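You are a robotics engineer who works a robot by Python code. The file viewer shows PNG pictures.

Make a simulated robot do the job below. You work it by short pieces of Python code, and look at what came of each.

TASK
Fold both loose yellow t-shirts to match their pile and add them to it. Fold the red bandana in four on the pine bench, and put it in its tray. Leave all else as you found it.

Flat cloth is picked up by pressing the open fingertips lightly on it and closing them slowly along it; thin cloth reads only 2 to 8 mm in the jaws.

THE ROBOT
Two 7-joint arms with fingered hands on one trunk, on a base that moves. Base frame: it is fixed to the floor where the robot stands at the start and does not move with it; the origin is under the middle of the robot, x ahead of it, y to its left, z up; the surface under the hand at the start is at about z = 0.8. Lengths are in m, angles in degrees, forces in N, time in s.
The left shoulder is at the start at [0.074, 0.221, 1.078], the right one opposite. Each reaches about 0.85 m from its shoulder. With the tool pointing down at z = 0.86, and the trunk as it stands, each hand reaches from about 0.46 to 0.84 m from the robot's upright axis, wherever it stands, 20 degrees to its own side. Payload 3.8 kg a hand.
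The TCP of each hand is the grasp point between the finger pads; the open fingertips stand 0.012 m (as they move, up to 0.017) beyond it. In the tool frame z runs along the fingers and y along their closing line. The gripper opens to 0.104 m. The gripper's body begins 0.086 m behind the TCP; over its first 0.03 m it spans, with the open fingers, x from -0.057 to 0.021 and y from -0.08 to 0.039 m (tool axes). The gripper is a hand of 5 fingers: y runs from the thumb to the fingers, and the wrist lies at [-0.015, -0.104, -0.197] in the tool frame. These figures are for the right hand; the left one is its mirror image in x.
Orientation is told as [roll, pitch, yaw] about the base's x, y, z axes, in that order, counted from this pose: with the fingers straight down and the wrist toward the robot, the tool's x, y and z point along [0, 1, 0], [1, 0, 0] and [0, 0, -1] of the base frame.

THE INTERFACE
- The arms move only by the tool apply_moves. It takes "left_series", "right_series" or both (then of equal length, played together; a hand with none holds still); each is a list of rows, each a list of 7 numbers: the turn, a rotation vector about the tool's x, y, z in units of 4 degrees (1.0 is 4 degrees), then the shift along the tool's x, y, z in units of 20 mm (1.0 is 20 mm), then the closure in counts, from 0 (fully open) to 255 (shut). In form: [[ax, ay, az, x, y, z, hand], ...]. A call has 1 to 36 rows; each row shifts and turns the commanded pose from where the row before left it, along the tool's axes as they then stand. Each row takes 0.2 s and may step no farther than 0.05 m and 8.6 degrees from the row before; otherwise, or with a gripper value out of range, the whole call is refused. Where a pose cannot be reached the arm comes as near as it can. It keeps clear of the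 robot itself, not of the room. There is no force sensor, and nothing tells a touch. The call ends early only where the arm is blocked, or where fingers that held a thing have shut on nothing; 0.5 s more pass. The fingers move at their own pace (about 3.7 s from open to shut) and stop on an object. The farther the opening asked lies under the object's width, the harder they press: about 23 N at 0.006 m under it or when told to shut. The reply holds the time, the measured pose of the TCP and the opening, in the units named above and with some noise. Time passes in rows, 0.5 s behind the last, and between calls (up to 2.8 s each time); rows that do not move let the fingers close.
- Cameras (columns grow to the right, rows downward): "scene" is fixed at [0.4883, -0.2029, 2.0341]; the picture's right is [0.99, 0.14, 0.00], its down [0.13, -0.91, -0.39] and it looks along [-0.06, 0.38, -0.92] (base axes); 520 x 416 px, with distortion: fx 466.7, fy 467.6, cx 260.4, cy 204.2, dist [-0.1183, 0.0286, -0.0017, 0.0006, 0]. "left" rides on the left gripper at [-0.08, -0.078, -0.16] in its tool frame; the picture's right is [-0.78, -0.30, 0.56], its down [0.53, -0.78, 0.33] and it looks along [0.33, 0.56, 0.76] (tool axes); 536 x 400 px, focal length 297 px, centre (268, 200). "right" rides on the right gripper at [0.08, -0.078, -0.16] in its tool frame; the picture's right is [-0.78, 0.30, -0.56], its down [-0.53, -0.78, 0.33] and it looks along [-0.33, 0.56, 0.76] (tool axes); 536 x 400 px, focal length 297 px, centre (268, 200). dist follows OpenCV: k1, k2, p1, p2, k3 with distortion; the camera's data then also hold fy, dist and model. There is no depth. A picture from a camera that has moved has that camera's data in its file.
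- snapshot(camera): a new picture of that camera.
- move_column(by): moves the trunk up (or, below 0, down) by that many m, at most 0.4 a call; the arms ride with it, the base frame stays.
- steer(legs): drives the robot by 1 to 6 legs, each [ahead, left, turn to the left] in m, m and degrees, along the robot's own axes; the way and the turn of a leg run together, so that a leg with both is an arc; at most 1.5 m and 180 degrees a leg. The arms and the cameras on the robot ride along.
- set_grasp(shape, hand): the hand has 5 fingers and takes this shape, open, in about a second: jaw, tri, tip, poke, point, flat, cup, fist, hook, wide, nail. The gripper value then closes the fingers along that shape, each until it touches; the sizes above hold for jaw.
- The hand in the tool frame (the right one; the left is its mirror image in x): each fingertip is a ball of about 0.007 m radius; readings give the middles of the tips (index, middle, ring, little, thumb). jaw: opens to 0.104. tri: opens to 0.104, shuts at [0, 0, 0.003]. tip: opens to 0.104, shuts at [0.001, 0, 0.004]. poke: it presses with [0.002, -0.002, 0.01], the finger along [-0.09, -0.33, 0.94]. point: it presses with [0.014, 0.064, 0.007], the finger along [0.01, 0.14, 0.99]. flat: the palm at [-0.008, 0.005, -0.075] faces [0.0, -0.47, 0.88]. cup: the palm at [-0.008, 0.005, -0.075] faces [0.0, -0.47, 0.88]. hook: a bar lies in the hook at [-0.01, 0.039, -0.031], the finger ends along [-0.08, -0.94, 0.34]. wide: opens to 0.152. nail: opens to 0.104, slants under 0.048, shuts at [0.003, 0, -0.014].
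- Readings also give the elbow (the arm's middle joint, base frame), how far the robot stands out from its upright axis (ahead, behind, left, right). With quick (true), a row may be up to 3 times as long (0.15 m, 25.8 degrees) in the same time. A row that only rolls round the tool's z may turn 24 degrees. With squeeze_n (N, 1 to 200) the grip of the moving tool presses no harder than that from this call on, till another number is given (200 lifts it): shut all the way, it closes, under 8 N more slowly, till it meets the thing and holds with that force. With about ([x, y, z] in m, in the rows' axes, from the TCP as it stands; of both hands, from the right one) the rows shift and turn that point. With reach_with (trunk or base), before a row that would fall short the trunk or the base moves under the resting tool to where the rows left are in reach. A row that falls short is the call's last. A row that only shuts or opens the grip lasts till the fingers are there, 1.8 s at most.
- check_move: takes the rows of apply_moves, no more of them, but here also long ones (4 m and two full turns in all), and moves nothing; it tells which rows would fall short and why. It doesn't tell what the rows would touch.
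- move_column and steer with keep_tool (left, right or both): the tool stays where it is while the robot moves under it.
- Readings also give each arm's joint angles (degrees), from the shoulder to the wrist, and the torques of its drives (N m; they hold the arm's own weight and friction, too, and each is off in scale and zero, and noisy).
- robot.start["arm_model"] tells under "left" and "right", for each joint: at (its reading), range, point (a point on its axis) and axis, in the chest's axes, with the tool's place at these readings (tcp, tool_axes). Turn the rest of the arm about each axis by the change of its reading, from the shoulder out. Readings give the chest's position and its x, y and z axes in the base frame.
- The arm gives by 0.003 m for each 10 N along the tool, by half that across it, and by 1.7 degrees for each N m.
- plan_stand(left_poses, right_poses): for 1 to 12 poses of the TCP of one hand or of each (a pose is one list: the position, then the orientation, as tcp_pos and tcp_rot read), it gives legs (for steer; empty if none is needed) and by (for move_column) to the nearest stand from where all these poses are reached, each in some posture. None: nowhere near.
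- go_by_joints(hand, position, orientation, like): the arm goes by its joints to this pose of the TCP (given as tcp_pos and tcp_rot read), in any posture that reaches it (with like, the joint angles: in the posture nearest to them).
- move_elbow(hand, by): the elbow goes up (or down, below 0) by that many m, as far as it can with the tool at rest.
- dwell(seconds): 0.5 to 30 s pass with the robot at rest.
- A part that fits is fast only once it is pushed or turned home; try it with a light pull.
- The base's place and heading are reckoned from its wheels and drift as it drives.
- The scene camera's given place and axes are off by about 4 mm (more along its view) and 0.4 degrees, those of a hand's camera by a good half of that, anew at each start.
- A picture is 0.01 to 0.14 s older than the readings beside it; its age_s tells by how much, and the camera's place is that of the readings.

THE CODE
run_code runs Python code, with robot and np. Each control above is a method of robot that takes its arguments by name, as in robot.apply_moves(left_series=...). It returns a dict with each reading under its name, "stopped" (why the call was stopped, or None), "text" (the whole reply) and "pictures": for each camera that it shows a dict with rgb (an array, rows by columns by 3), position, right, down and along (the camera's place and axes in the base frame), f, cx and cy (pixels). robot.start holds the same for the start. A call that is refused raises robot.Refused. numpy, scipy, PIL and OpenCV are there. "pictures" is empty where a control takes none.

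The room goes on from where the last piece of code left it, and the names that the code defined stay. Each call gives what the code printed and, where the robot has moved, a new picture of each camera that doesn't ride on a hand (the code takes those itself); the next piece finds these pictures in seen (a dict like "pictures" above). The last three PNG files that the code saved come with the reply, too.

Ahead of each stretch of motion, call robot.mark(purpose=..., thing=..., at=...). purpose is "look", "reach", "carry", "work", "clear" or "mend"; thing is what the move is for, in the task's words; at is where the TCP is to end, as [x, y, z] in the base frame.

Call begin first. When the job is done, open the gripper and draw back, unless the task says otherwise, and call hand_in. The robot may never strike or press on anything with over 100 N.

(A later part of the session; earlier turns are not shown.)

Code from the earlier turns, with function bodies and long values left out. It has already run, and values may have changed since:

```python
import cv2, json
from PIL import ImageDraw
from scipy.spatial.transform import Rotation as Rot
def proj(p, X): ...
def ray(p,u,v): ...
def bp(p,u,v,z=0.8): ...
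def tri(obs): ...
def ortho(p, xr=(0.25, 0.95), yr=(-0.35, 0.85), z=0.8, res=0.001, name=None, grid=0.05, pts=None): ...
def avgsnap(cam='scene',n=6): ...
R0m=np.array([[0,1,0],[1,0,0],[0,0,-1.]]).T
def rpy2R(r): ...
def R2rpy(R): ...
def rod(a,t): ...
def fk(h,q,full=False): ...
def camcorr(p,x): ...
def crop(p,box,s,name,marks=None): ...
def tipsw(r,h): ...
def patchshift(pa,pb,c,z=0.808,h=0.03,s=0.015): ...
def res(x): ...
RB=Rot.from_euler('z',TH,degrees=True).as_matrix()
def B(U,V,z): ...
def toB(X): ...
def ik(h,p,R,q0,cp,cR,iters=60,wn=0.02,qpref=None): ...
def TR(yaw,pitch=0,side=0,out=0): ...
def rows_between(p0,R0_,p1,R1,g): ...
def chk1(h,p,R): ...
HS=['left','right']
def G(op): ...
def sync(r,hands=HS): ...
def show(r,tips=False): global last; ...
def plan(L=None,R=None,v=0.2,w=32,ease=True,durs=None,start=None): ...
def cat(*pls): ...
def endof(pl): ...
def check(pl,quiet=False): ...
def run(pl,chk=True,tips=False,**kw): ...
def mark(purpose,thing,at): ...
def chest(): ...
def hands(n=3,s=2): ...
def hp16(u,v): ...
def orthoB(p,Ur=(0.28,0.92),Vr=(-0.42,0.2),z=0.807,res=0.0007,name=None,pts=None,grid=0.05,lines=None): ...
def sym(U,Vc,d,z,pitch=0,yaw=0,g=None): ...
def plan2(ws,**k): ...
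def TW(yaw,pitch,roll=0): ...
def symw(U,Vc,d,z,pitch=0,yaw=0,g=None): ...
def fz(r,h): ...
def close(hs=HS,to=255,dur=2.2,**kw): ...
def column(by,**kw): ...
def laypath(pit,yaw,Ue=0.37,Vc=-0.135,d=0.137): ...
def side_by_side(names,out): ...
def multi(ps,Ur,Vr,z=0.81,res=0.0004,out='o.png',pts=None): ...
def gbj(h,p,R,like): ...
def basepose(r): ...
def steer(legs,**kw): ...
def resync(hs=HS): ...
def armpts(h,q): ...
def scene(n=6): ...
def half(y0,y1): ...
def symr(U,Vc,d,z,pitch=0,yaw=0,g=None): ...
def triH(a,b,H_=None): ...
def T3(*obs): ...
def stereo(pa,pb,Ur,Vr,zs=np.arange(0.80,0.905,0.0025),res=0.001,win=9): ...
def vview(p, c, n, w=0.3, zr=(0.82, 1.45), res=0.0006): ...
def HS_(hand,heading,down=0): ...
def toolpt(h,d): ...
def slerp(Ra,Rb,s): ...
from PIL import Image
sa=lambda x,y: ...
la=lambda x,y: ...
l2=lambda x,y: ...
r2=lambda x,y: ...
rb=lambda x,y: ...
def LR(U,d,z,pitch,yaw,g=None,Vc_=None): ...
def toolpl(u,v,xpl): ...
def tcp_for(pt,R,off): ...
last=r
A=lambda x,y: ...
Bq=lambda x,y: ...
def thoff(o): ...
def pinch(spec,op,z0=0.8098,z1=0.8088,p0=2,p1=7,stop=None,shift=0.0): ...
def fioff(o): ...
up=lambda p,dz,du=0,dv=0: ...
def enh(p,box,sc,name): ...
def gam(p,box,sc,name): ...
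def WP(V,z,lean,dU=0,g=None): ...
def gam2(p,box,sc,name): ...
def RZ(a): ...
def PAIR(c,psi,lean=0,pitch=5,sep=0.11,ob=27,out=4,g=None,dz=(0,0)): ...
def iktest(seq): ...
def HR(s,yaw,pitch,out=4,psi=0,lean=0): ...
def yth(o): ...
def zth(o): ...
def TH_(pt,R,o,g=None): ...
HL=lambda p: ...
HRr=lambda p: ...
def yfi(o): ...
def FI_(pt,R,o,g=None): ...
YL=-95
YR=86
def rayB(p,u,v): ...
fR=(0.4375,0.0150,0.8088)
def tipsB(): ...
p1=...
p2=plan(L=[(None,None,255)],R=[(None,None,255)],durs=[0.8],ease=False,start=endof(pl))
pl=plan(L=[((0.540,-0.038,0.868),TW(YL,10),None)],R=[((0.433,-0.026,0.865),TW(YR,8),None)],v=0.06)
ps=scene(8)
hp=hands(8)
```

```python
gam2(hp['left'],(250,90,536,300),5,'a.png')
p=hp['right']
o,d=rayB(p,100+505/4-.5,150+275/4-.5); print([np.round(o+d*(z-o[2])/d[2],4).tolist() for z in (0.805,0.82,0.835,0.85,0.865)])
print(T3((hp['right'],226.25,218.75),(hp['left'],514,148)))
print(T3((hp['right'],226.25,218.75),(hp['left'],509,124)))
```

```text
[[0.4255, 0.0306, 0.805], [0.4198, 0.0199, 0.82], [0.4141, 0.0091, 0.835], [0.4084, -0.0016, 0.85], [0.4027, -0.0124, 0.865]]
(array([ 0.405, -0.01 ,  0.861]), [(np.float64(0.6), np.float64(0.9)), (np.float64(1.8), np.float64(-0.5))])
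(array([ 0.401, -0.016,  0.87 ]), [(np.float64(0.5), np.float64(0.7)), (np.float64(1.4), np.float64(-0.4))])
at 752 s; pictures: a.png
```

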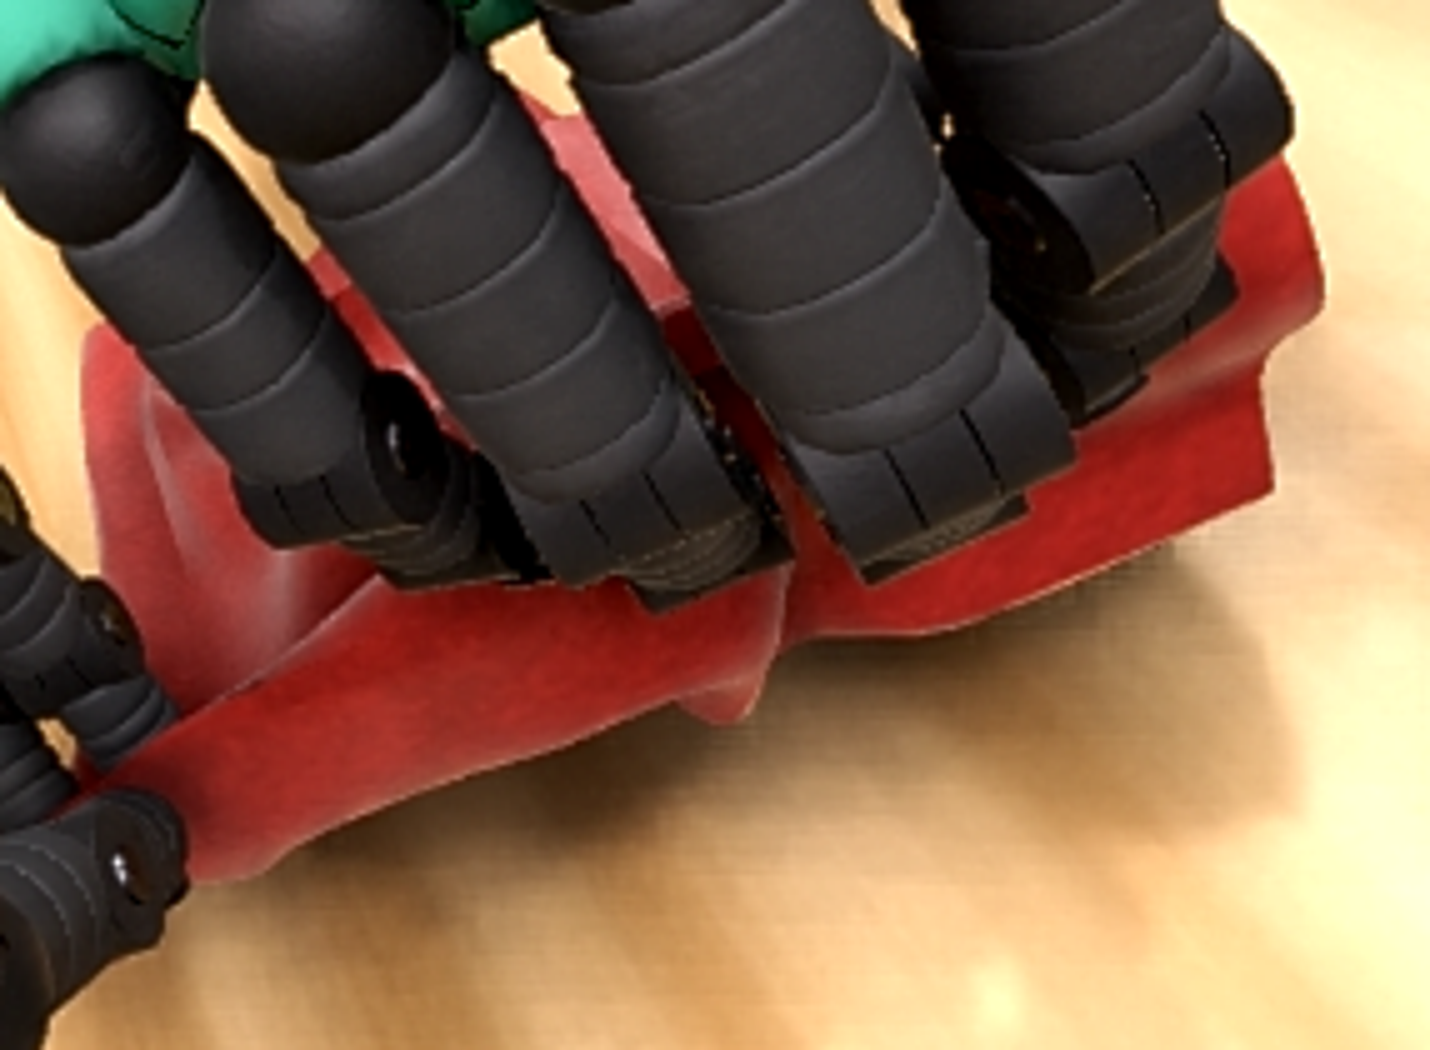

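```python
def PB(P,psi=0,tau=0,pl_=10,pr_=8,sep=0.108,gl=None,gr=None):
    """right hand near at P, left hand far; psi heading of the line, tau far end up"""
    Rp=RZ(psi)@Rot.from_euler('y',-tau,degrees=True).as_matrix()
    def RR(yaw,pitch): return RB@Rp@RZ(yaw)@Rot.from_euler('y',-pitch,degrees=True).as_matrix()@R0m
    return (tuple(np.array(P)+Rp@np.array([sep,0,0])),RR(-88.3,pl_),gl),(tuple(P),RR(92.7,pr_),gr)
def plan2(ws,**kw): return plan(L=[w[0] for w in ws],R=[w[1] for w in ws],**kw)
print(np.round(PB((0.433,-0.026,0.865),-6.7,1.5)[0][0],3))
mark('mend','red bandana',(0.39,-0.09,0.975))
pl=plan2([PB((0.425,-0.062,0.922),-4,8,15,8),PB((0.39,-0.09,0.978),0,20,18,8)],v=0.09,w=20)
print(check(pl))
```

```text
[ 0.54  -0.039  0.868]
check 12 rows: every row is in reach
True
at 752 s; pictures: scene
```

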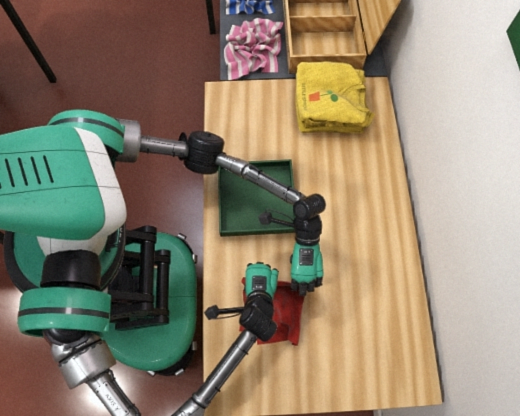

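```python
r=run(pl,tips=True)
ps=scene(8)
hp=hands(8)
gam2(hp['left'],(230,60,536,360),4,'a.png')
gam2(hp['right'],(100,150,400,400),4,'b.png')
```

```text
t 754.4 stopped None chest [-0.0055, 0.0668, 1.0865] base [-0.0384, 0.0624, 10.9]
  left B [ 0.4908 -0.0901  1.0158] err mm [-0.7 -0.1  0.9] deg [0.2 0.2 0.6] gap 0.0051 q [80.1, 9.3, -48.7, 94.4, 71.5, -68.7, -30.2] tq [14.34, -1.61, 6.55, 3.02, 0.11, 1.06, 0.14]
     tips [[-0.0057, 0.0113, 0.0044], [0.0107, 0.009, 0.0034], [0.0282, 0.0057, 0.0011], [0.0429, 0.007, -0.0113], [-0.0011, -0.0033, 0.0011]]
  right B [ 0.3902 -0.0887  0.9783] err mm [0.2 1.3 0.3] deg [0.1 0.1 0.1] gap 0.0044 q [82.3, 80.5, -53.4, 129.7, 118.0, -61.4, -54.3] tq [8.29, 2.16, 4.83, 0.42, 0.45, 0.79, 0.07]
     tips [[0.0069, 0.01, 0.0039], [-0.0106, 0.0087, 0.0019], [-0.0274, 0.0051, 0.0], [-0.0429, 0.0077, -0.013], [0.001, 0.0009, 0.0002]]
at 755 s; pictures: scene, hands.png, a.png, b.png
```

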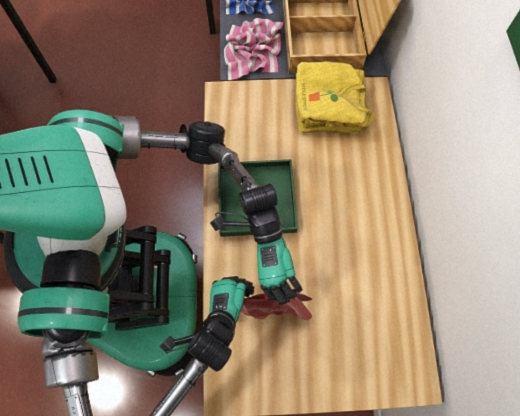

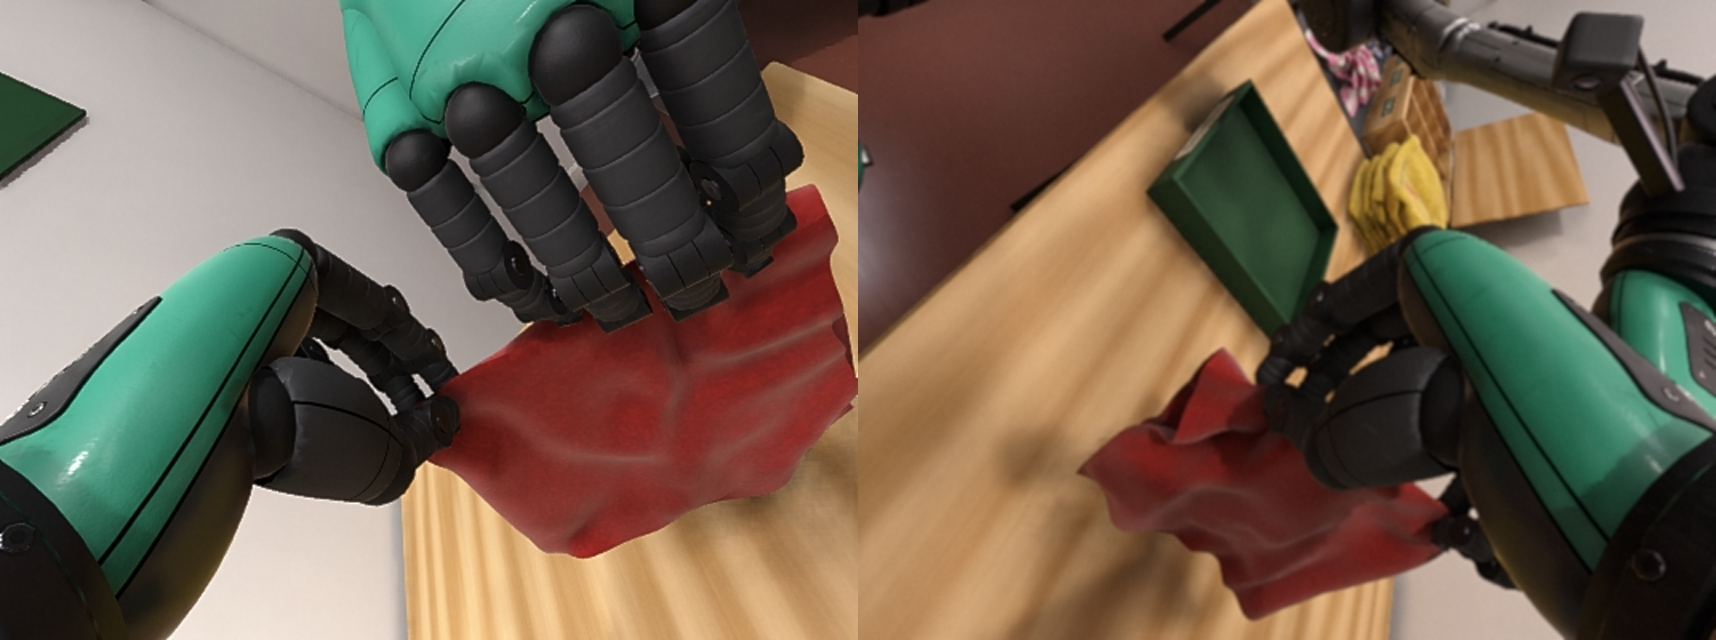

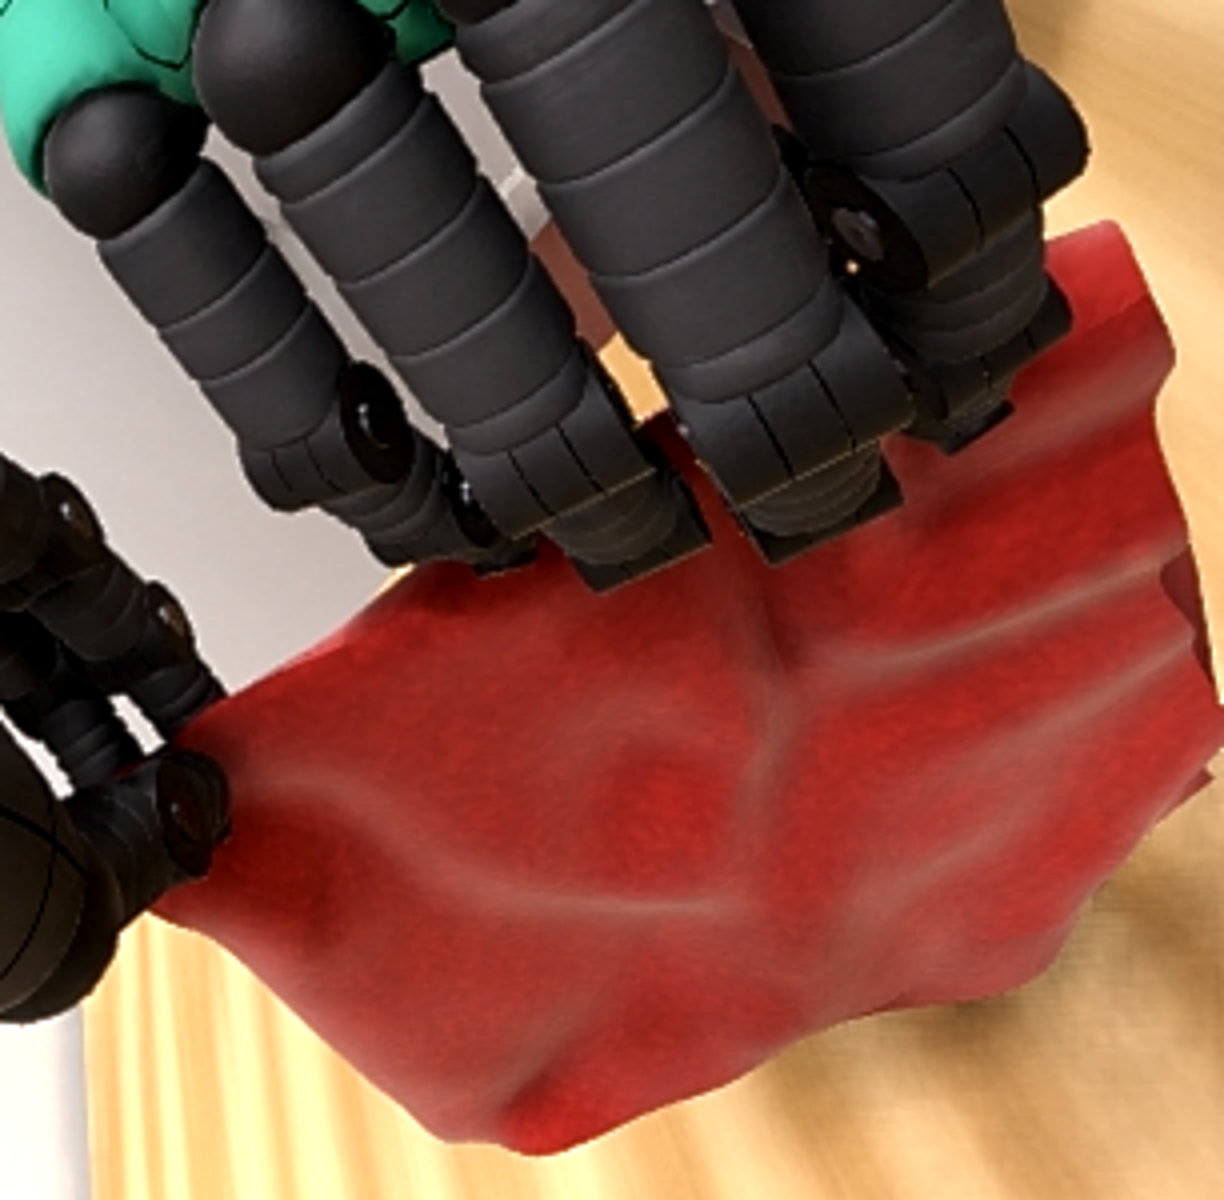

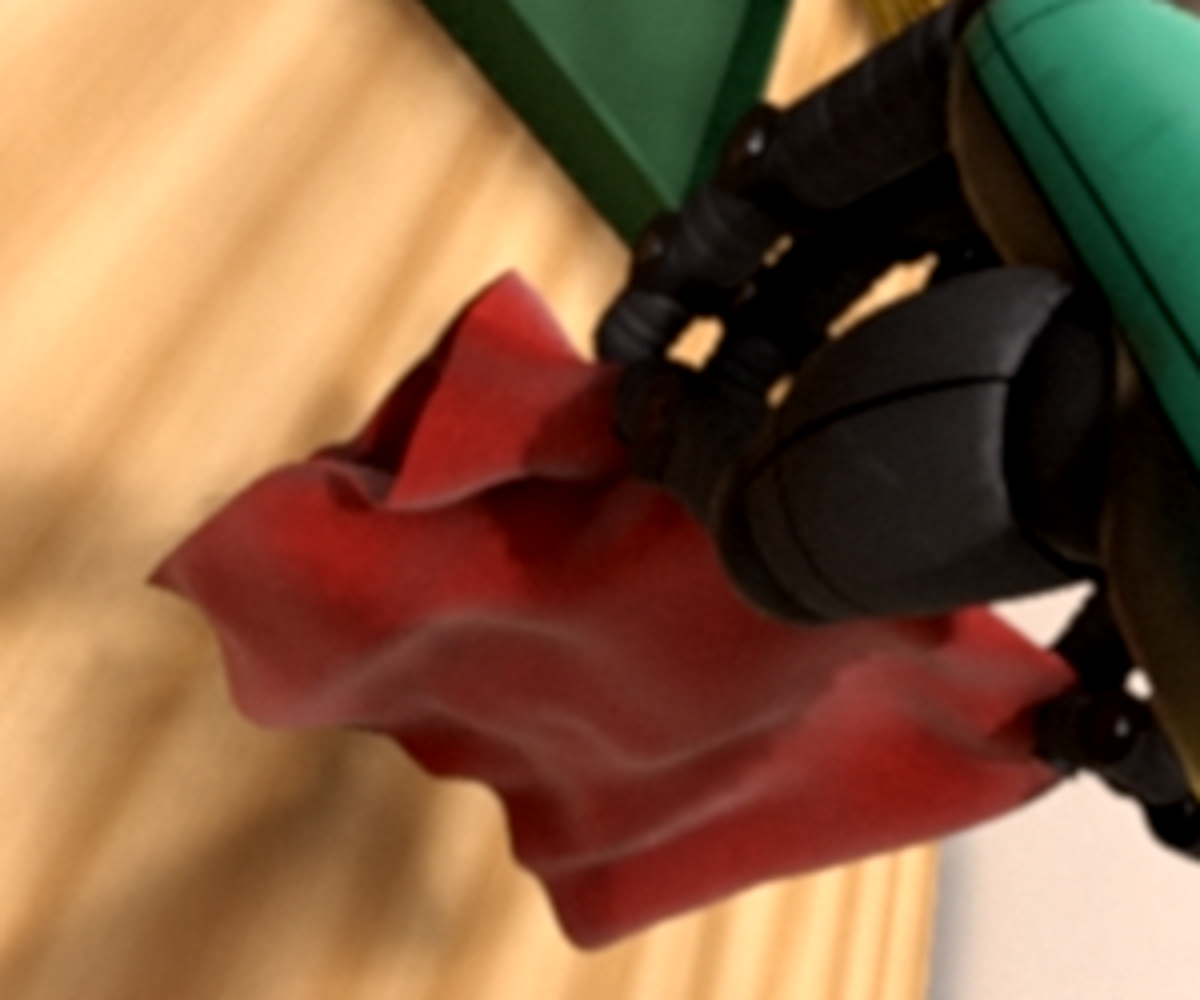

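```python
gam2(ps,(230,270,330,340),10,'s.png')
print(T3((hp['right'],137.5,295),(hp['left'],532.5,255)))
print(T3((hp['right'],137.5,295),(hp['left'],535.5,239)))
print(T3((hp['right'],247.5,386),(hp['left'],342.5,345)))
print(T3((hp['right'],247.5,386),(hp['left'],365,348)))
print(T3((hp['right'],228,218),(hp['left'],508,115.5)))
# views onto the hanging plane
def planeV(p,V,Ur,Zr,res,name):
    U,Z=np.meshgrid(np.arange(Ur[0],Ur[1],res),np.arange(Zr[1],Zr[0],-res))
    X=np.stack([U,np.full_like(U,V),Z],-1)@RB.T-p['position']
    x=X@p['right']; y=X@p['down']; z=X@p['along']
    mu=(p['cx']+p['f']*x/z).astype(np.float32); mv=(p['cy']+p['f']*y/z).astype(np.float32)
    im=Image.fromarray(cv2.remap(p['rgb'],mu,mv,cv2.INTER_CUBIC)); d=ImageDraw.Draw(im)
    for u in np.arange(np.ceil(Ur[0]/0.05)*0.05,Ur[1],0.05): d.line([((u-Ur[0])/res,0),((u-Ur[0])/res,im.height)],fill=(0,0,255)); d.text(((u-Ur[0])/res+2,2),f'{u:.2f}',fill=(0,0,255))
    for zz in np.arange(np.ceil(Zr[0]/0.05)*0.05,Zr[1],0.05): d.line([(0,(Zr[1]-zz)/res),(im.width,(Zr[1]-zz)/res)],fill=(0,0,255)); d.text((2,(Zr[1]-zz)/res+2),f'{zz:.2f}',fill=(0,0,255))
    im.save(name)
planeV(hp['left'],-0.085,(0.33,0.62),(0.78,1.05),0.0004,'/tmp/w/m0.bmp'); planeV(hp['right'],-0.095,(0.33,0.62),(0.78,1.05),0.0004,'/tmp/w/m1.bmp')
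side_by_side(['/tmp/w/m0.bmp','/tmp/w/m1.bmp'],'o.png')
```

```text
(array([ 0.412, -0.097,  0.82 ]), [(np.float64(0.6), np.float64(0.9)), (np.float64(1.6), np.float64(-0.2))])
(array([ 0.403, -0.101,  0.833]), [(np.float64(-0.8), np.float64(-1.1)), (np.float64(-2.2), np.float64(0.2))])
(array([ 0.618, -0.112,  0.824]), [(np.float64(7.4), np.float64(5.1)), (np.float64(9.5), np.float64(0.6))])
(array([ 0.611, -0.108,  0.814]), [(np.float64(-1.2), np.float64(-1.0)), (np.float64(-1.7), np.float64(-0.3))])
(array([ 0.357, -0.085,  0.973]), [(np.float64(0.0), np.float64(0.1)), (np.float64(0.1), np.float64(-0.1))])
at 755 s; pictures: s.png, o.png
```

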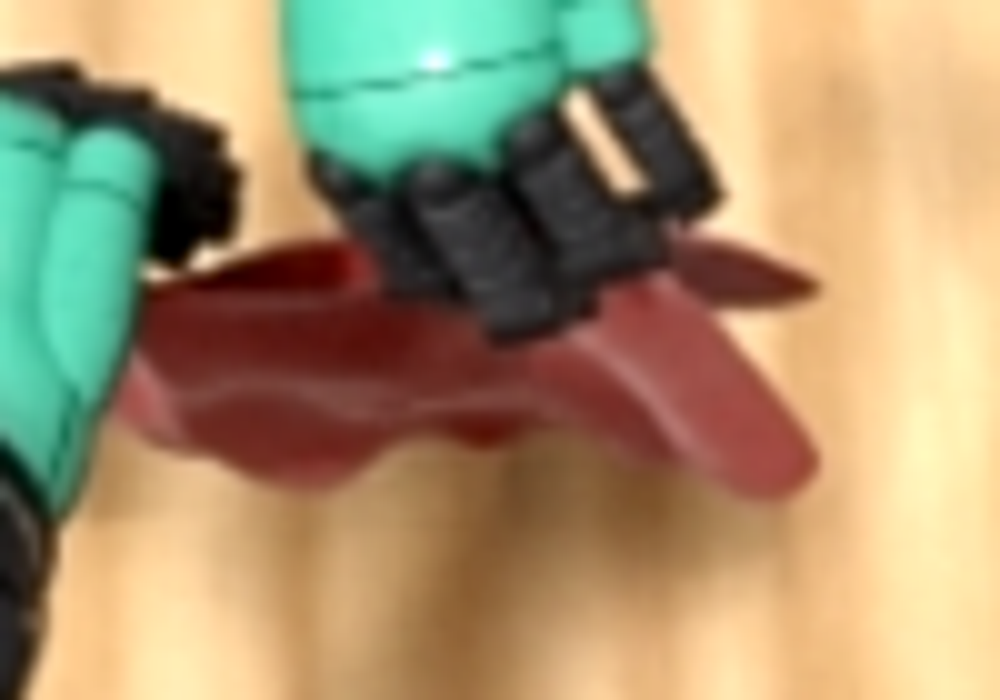

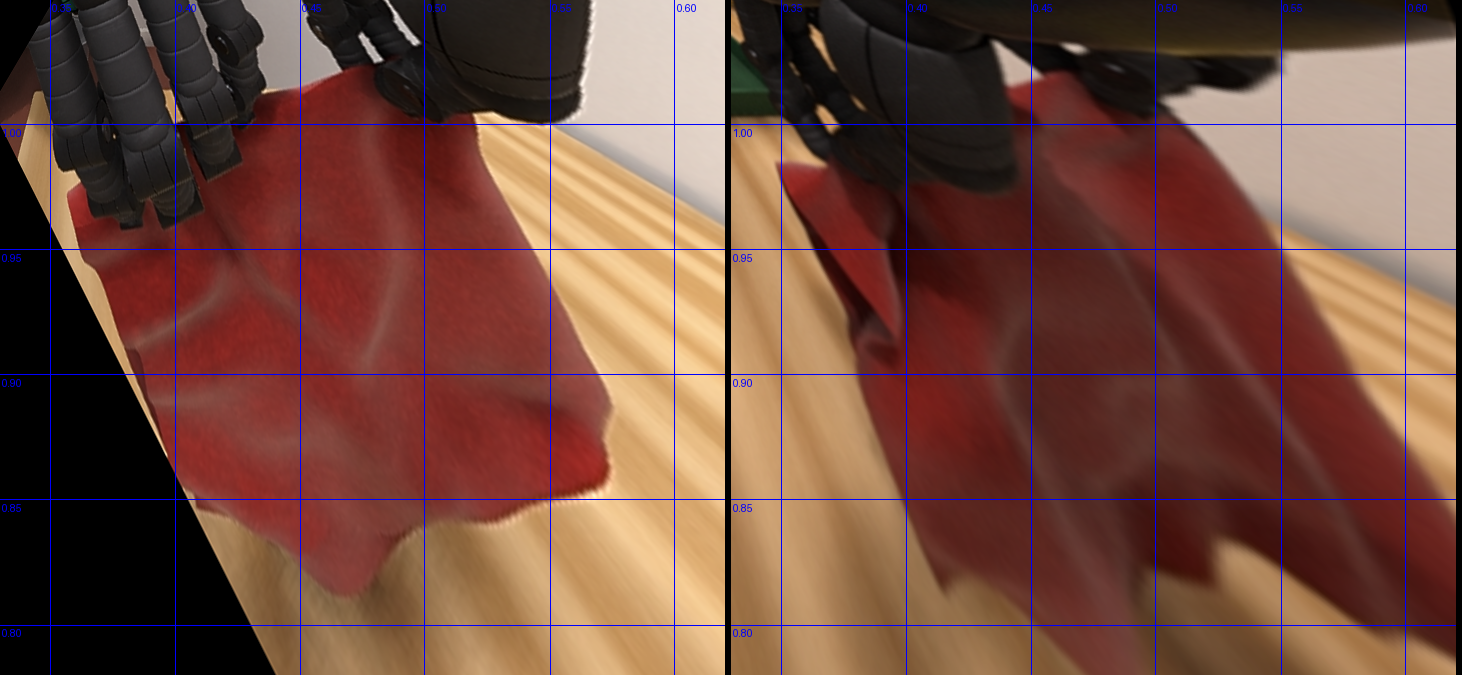

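```python
mark('work','red bandana',(0.392,0.04,0.82))
pl=plan2([PB((0.378,-0.145,0.975),0,4,14,2),PB((0.382,-0.105,0.948),0,0,14,-4),PB((0.387,-0.045,0.902),0,0,13,-6),PB((0.391,0.008,0.853),0,0,11,-6),PB((0.392,0.04,0.821),0,0,10,-5)],v=0.085,w=20)
print(check(pl))
r=run(pl,tips=True)
ps=scene(8)
hp=hands(8)
orthoB(ps,(0.30,0.60),(-0.18,0.14),z=0.81,res=0.0004,name='s.png')
gam2(hp['right'],(60,150,400,400),3,'b.png')
```

```text
check 22 rows: every row is in reach
True
t 759.7 stopped None chest [-0.0056, 0.0667, 1.0864] base [-0.0384, 0.0624, 10.9]
  left B [0.5008 0.0401 0.8223] err mm [0.8 0.1 1.3] deg [0.3 0.2 0.3] gap 0.0051 q [63.7, 24.3, -49.2, 88.7, 83.8, -72.2, -43.3] tq [14.04, -0.37, 5.84, 3.86, 0.33, 0.48, 0.18]
     tips [[-0.0057, 0.0113, 0.0044], [0.0107, 0.009, 0.0034], [0.0282, 0.0057, 0.0011], [0.0429, 0.007, -0.0113], [-0.0011, -0.0033, 0.0011]]
  right B [0.3921 0.0411 0.8215] err mm [0.1 1.1 0.5] deg [0.1 0.3 0.1] gap 0.0042 q [80.1, 43.7, -73.7, 114.6, 89.3, -68.1, -26.7] tq [12.13, 0.39, 5.4, 3.53, 0.34, 0.65, 0.0]
     tips [[0.0076, 0.0098, 0.0047], [-0.0106, 0.0087, 0.0019], [-0.0278, 0.0041, 0.0003], [-0.0429, 0.0077, -0.013], [0.001, 0.0009, 0.0002]]
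at 760 s; pictures: scene, hands.png, s.png, b.png
```

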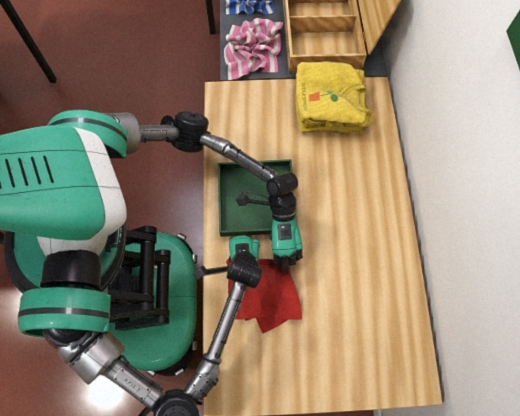

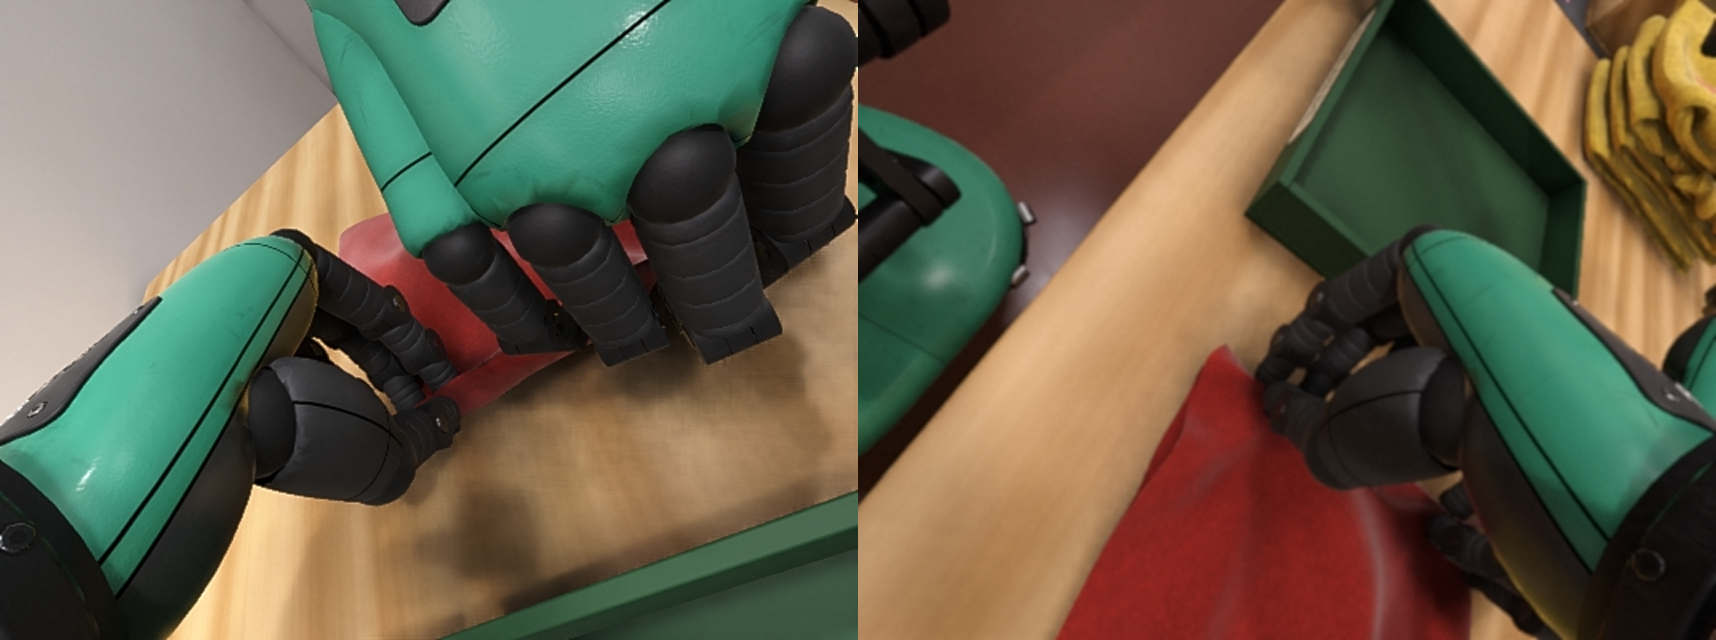

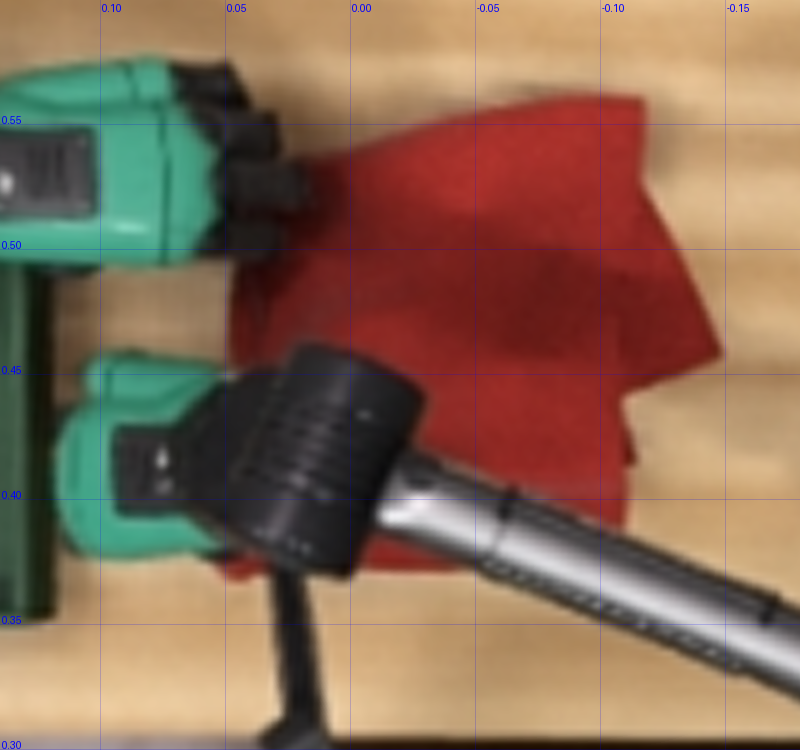

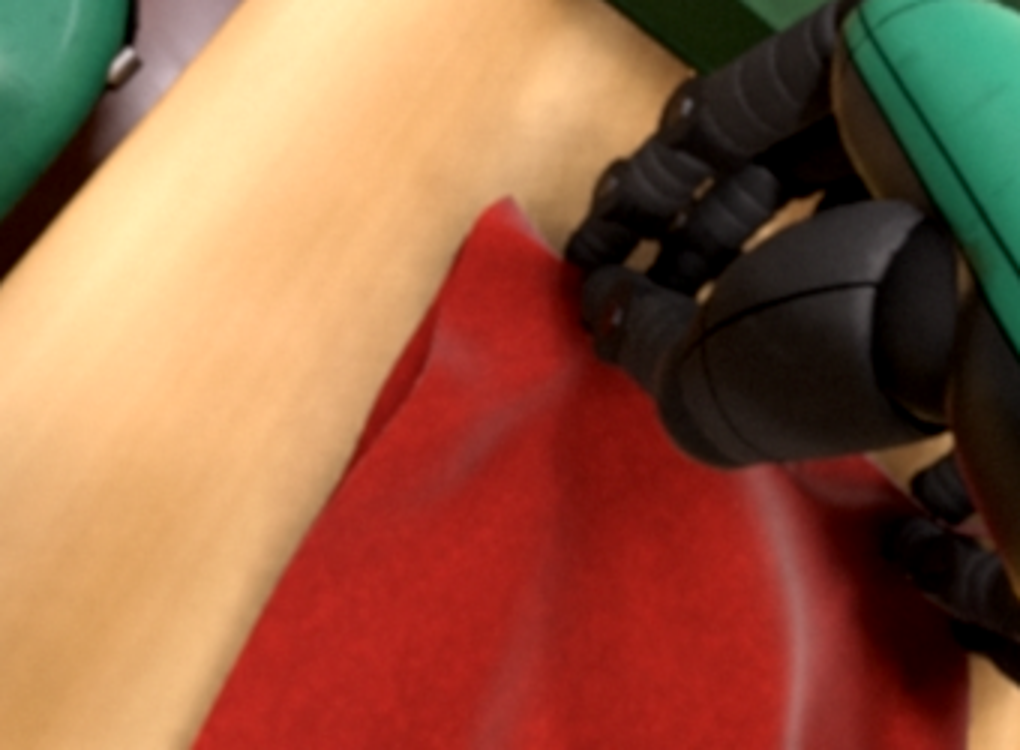

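```python
ps=scene(24)
gam2(ps,(220,250,320,340),10,'s.png')
im=orthoB(ps,(0.33,0.60),(-0.18,0.08),z=0.808,res=0.0003)
im=np.array(im).astype(float); g=im[...,0]; g=np.clip((g-70)/(200-70),0,1)*255
Image.fromarray(g.astype(np.uint8)).save('o.png')
```

```text
at 760 s; pictures: s.png, o.png
```

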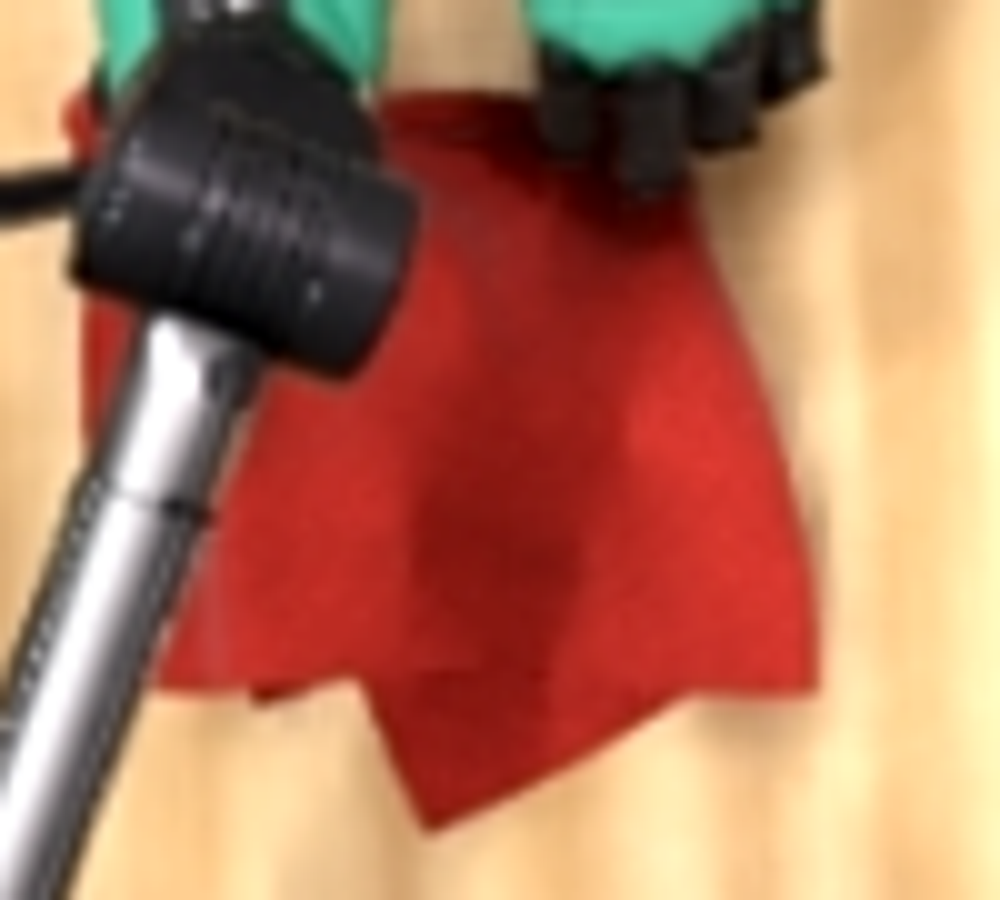

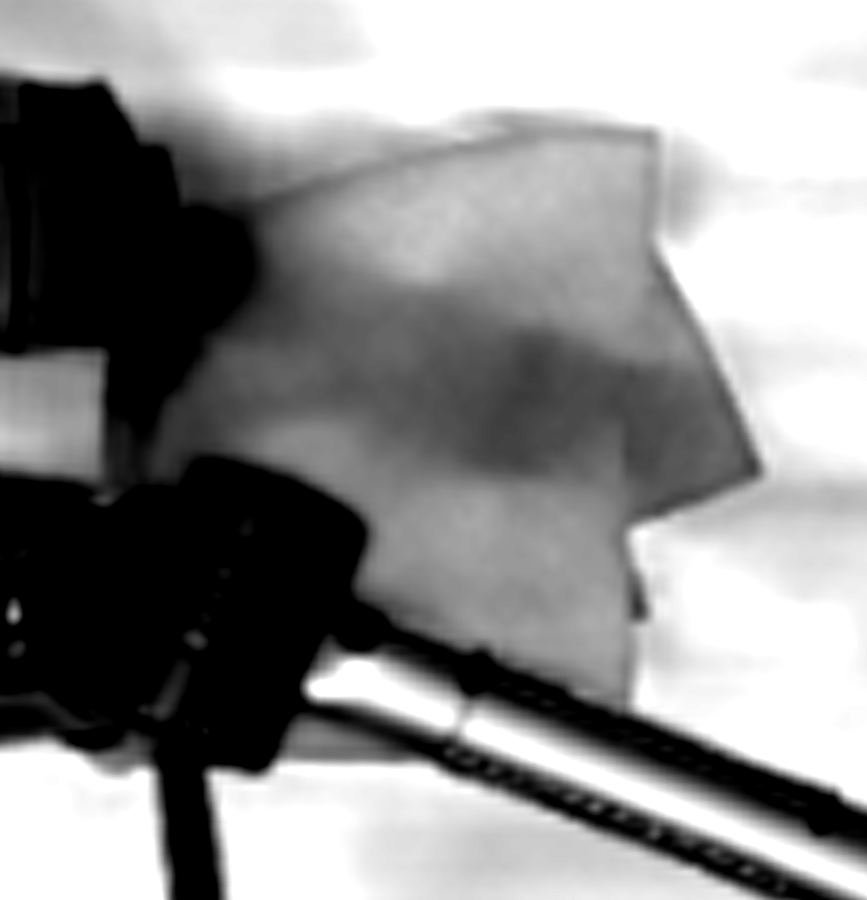

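```python
mark('mend','red bandana',(0.47,-0.045,0.975))
pl=plan2([PB((0.41,0.015,0.86),0,18,10,-2),PB((0.44,-0.025,0.92),0,38,10,2),PB((0.47,-0.045,0.978),0,54,10,4)],v=0.10,w=26)
ok=check(pl)
if ok:
    r=run(pl,tips=True)
    ps=scene(8)
    hp=hands(8)
    planeV(hp['left'],-0.04,(0.38,0.70),(0.78,1.10),0.0005,'/tmp/w/m0.bmp'); planeV(hp['right'],-0.05,(0.38,0.70),(0.78,1.10),0.0005,'/tmp/w/m1.bmp')
    side_by_side(['/tmp/w/m0.bmp','/tmp/w/m1.bmp'],'o.png')
    gam2(ps,(250,230,350,320),10,'s.png')
```

```text
check 16 rows: every row is in reach
t 763.3 stopped None chest [-0.0056, 0.0667, 1.0868] base [-0.0384, 0.0624, 10.9]
  left B [ 0.5322 -0.0455  1.0663] err mm [-1.3 -0.5  0.9] deg [0.  0.2 0.4] gap 0.0048 q [81.9, 17.3, -51.3, 107.9, 49.6, -63.7, -36.9] tq [14.21, -0.8, 6.91, 2.44, -0.45, 1.07, 0.17]
     tips [[-0.0057, 0.0113, 0.0044], [0.0107, 0.009, 0.0034], [0.0282, 0.0057, 0.0011], [0.0429, 0.007, -0.0113], [-0.0011, -0.0033, 0.0011]]
  right B [ 0.4707 -0.044   0.9779] err mm [ 0.7  1.  -0.1] deg [ 0.1 -0.1  0.4] gap 0.004 q [80.4, 74.8, -61.0, 137.0, 72.6, -39.0, -45.0] tq [9.26, 2.08, 5.03, 1.35, -0.15, 0.99, 0.01]
     tips [[0.0079, 0.0112, 0.0045], [-0.0106, 0.0087, 0.0019], [-0.0278, 0.0041, 0.0003], [-0.0429, 0.0077, -0.013], [0.0012, 0.0023, -0.0005]]
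at 764 s; pictures: scene, hands.png, o.png, s.png
```

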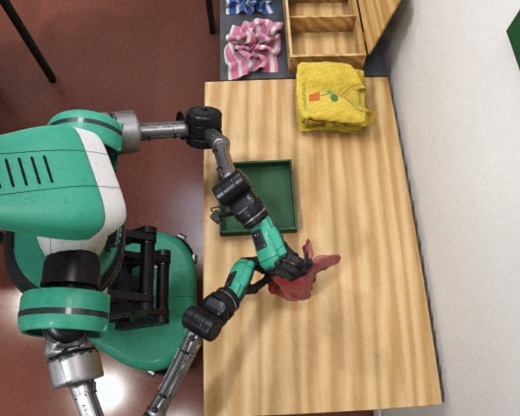

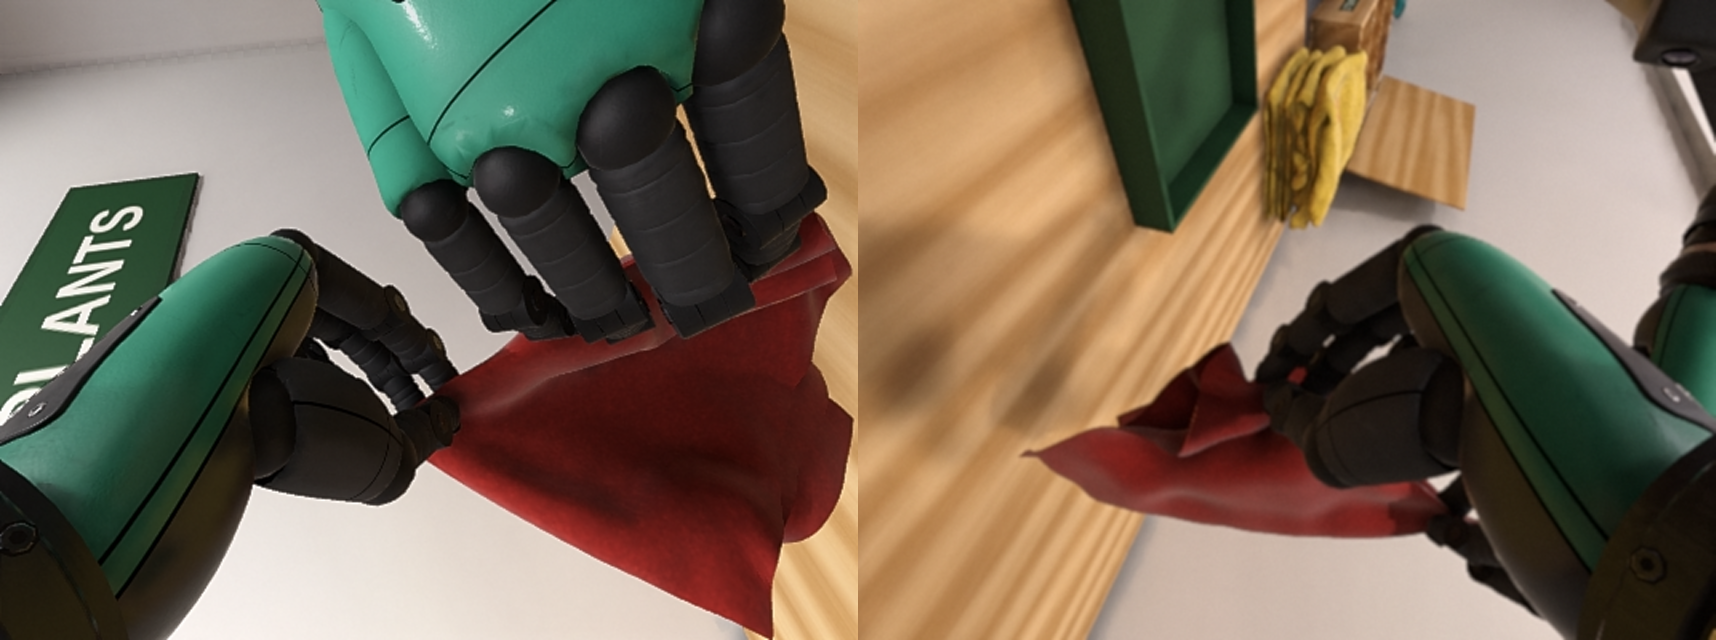

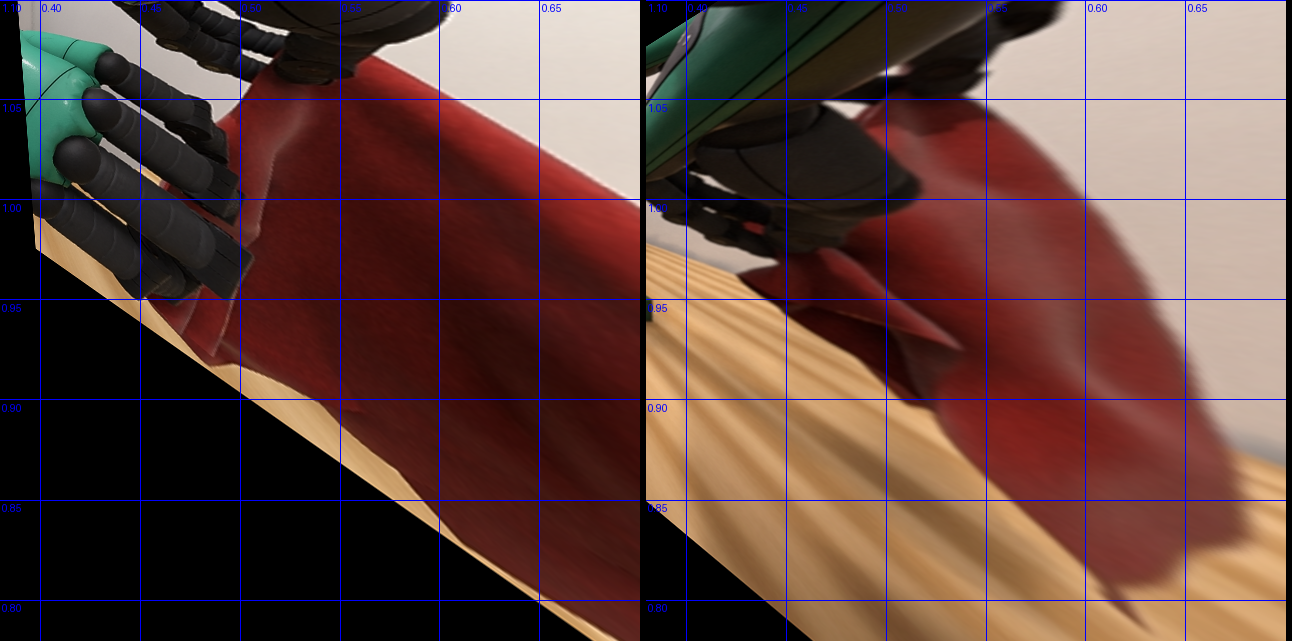

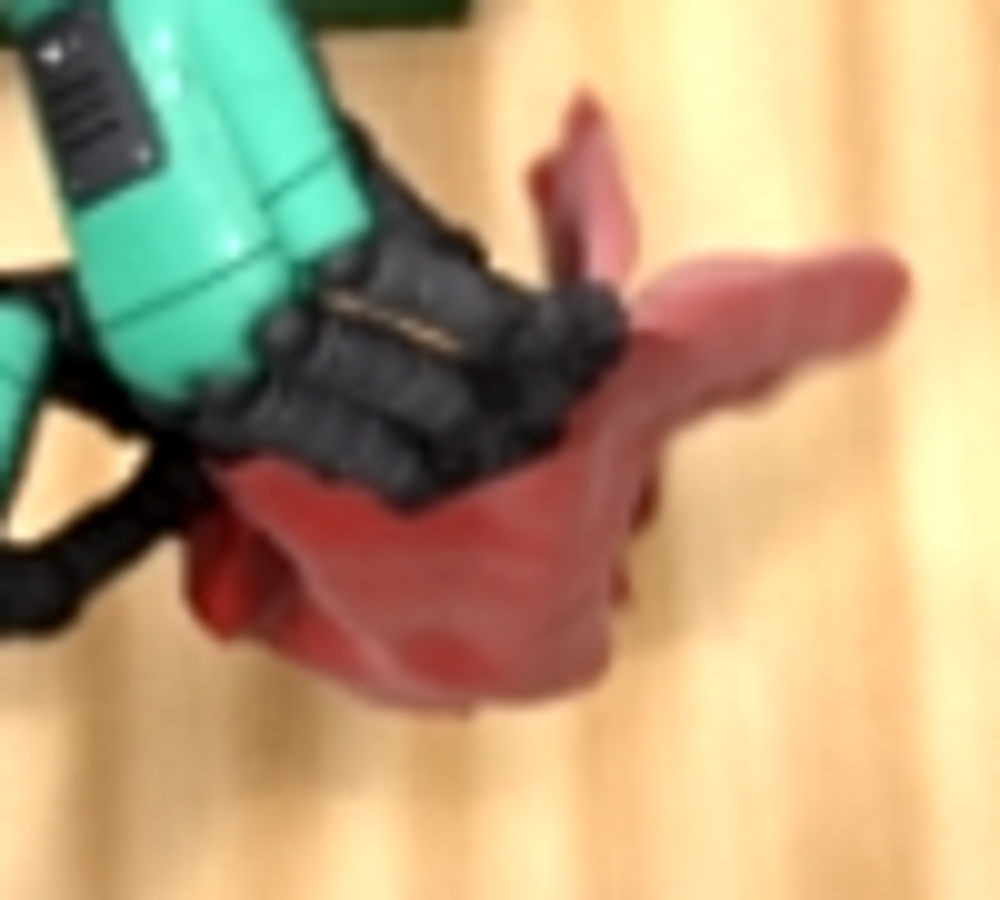

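```python
hp=hands(16)
def gam3(p,box,sc,name,lo=5,hi=150,g=0.7):
    im=np.array(Image.fromarray(p['rgb']).crop(box)).astype(float); im=255*(np.clip((im-lo)/(hi-lo),0,1))**g
    Image.fromarray(im.astype(np.uint8)).resize((im.shape[1]*sc,im.shape[0]*sc),Image.BICUBIC).save(name)
gam3(hp['right'],(90,190,310,350),6,'b.png')
gam3(hp['left'],(380,100,536,400),4,'a.png')
```

```text
at 764 s; pictures: hands.png, b.png, a.png
```

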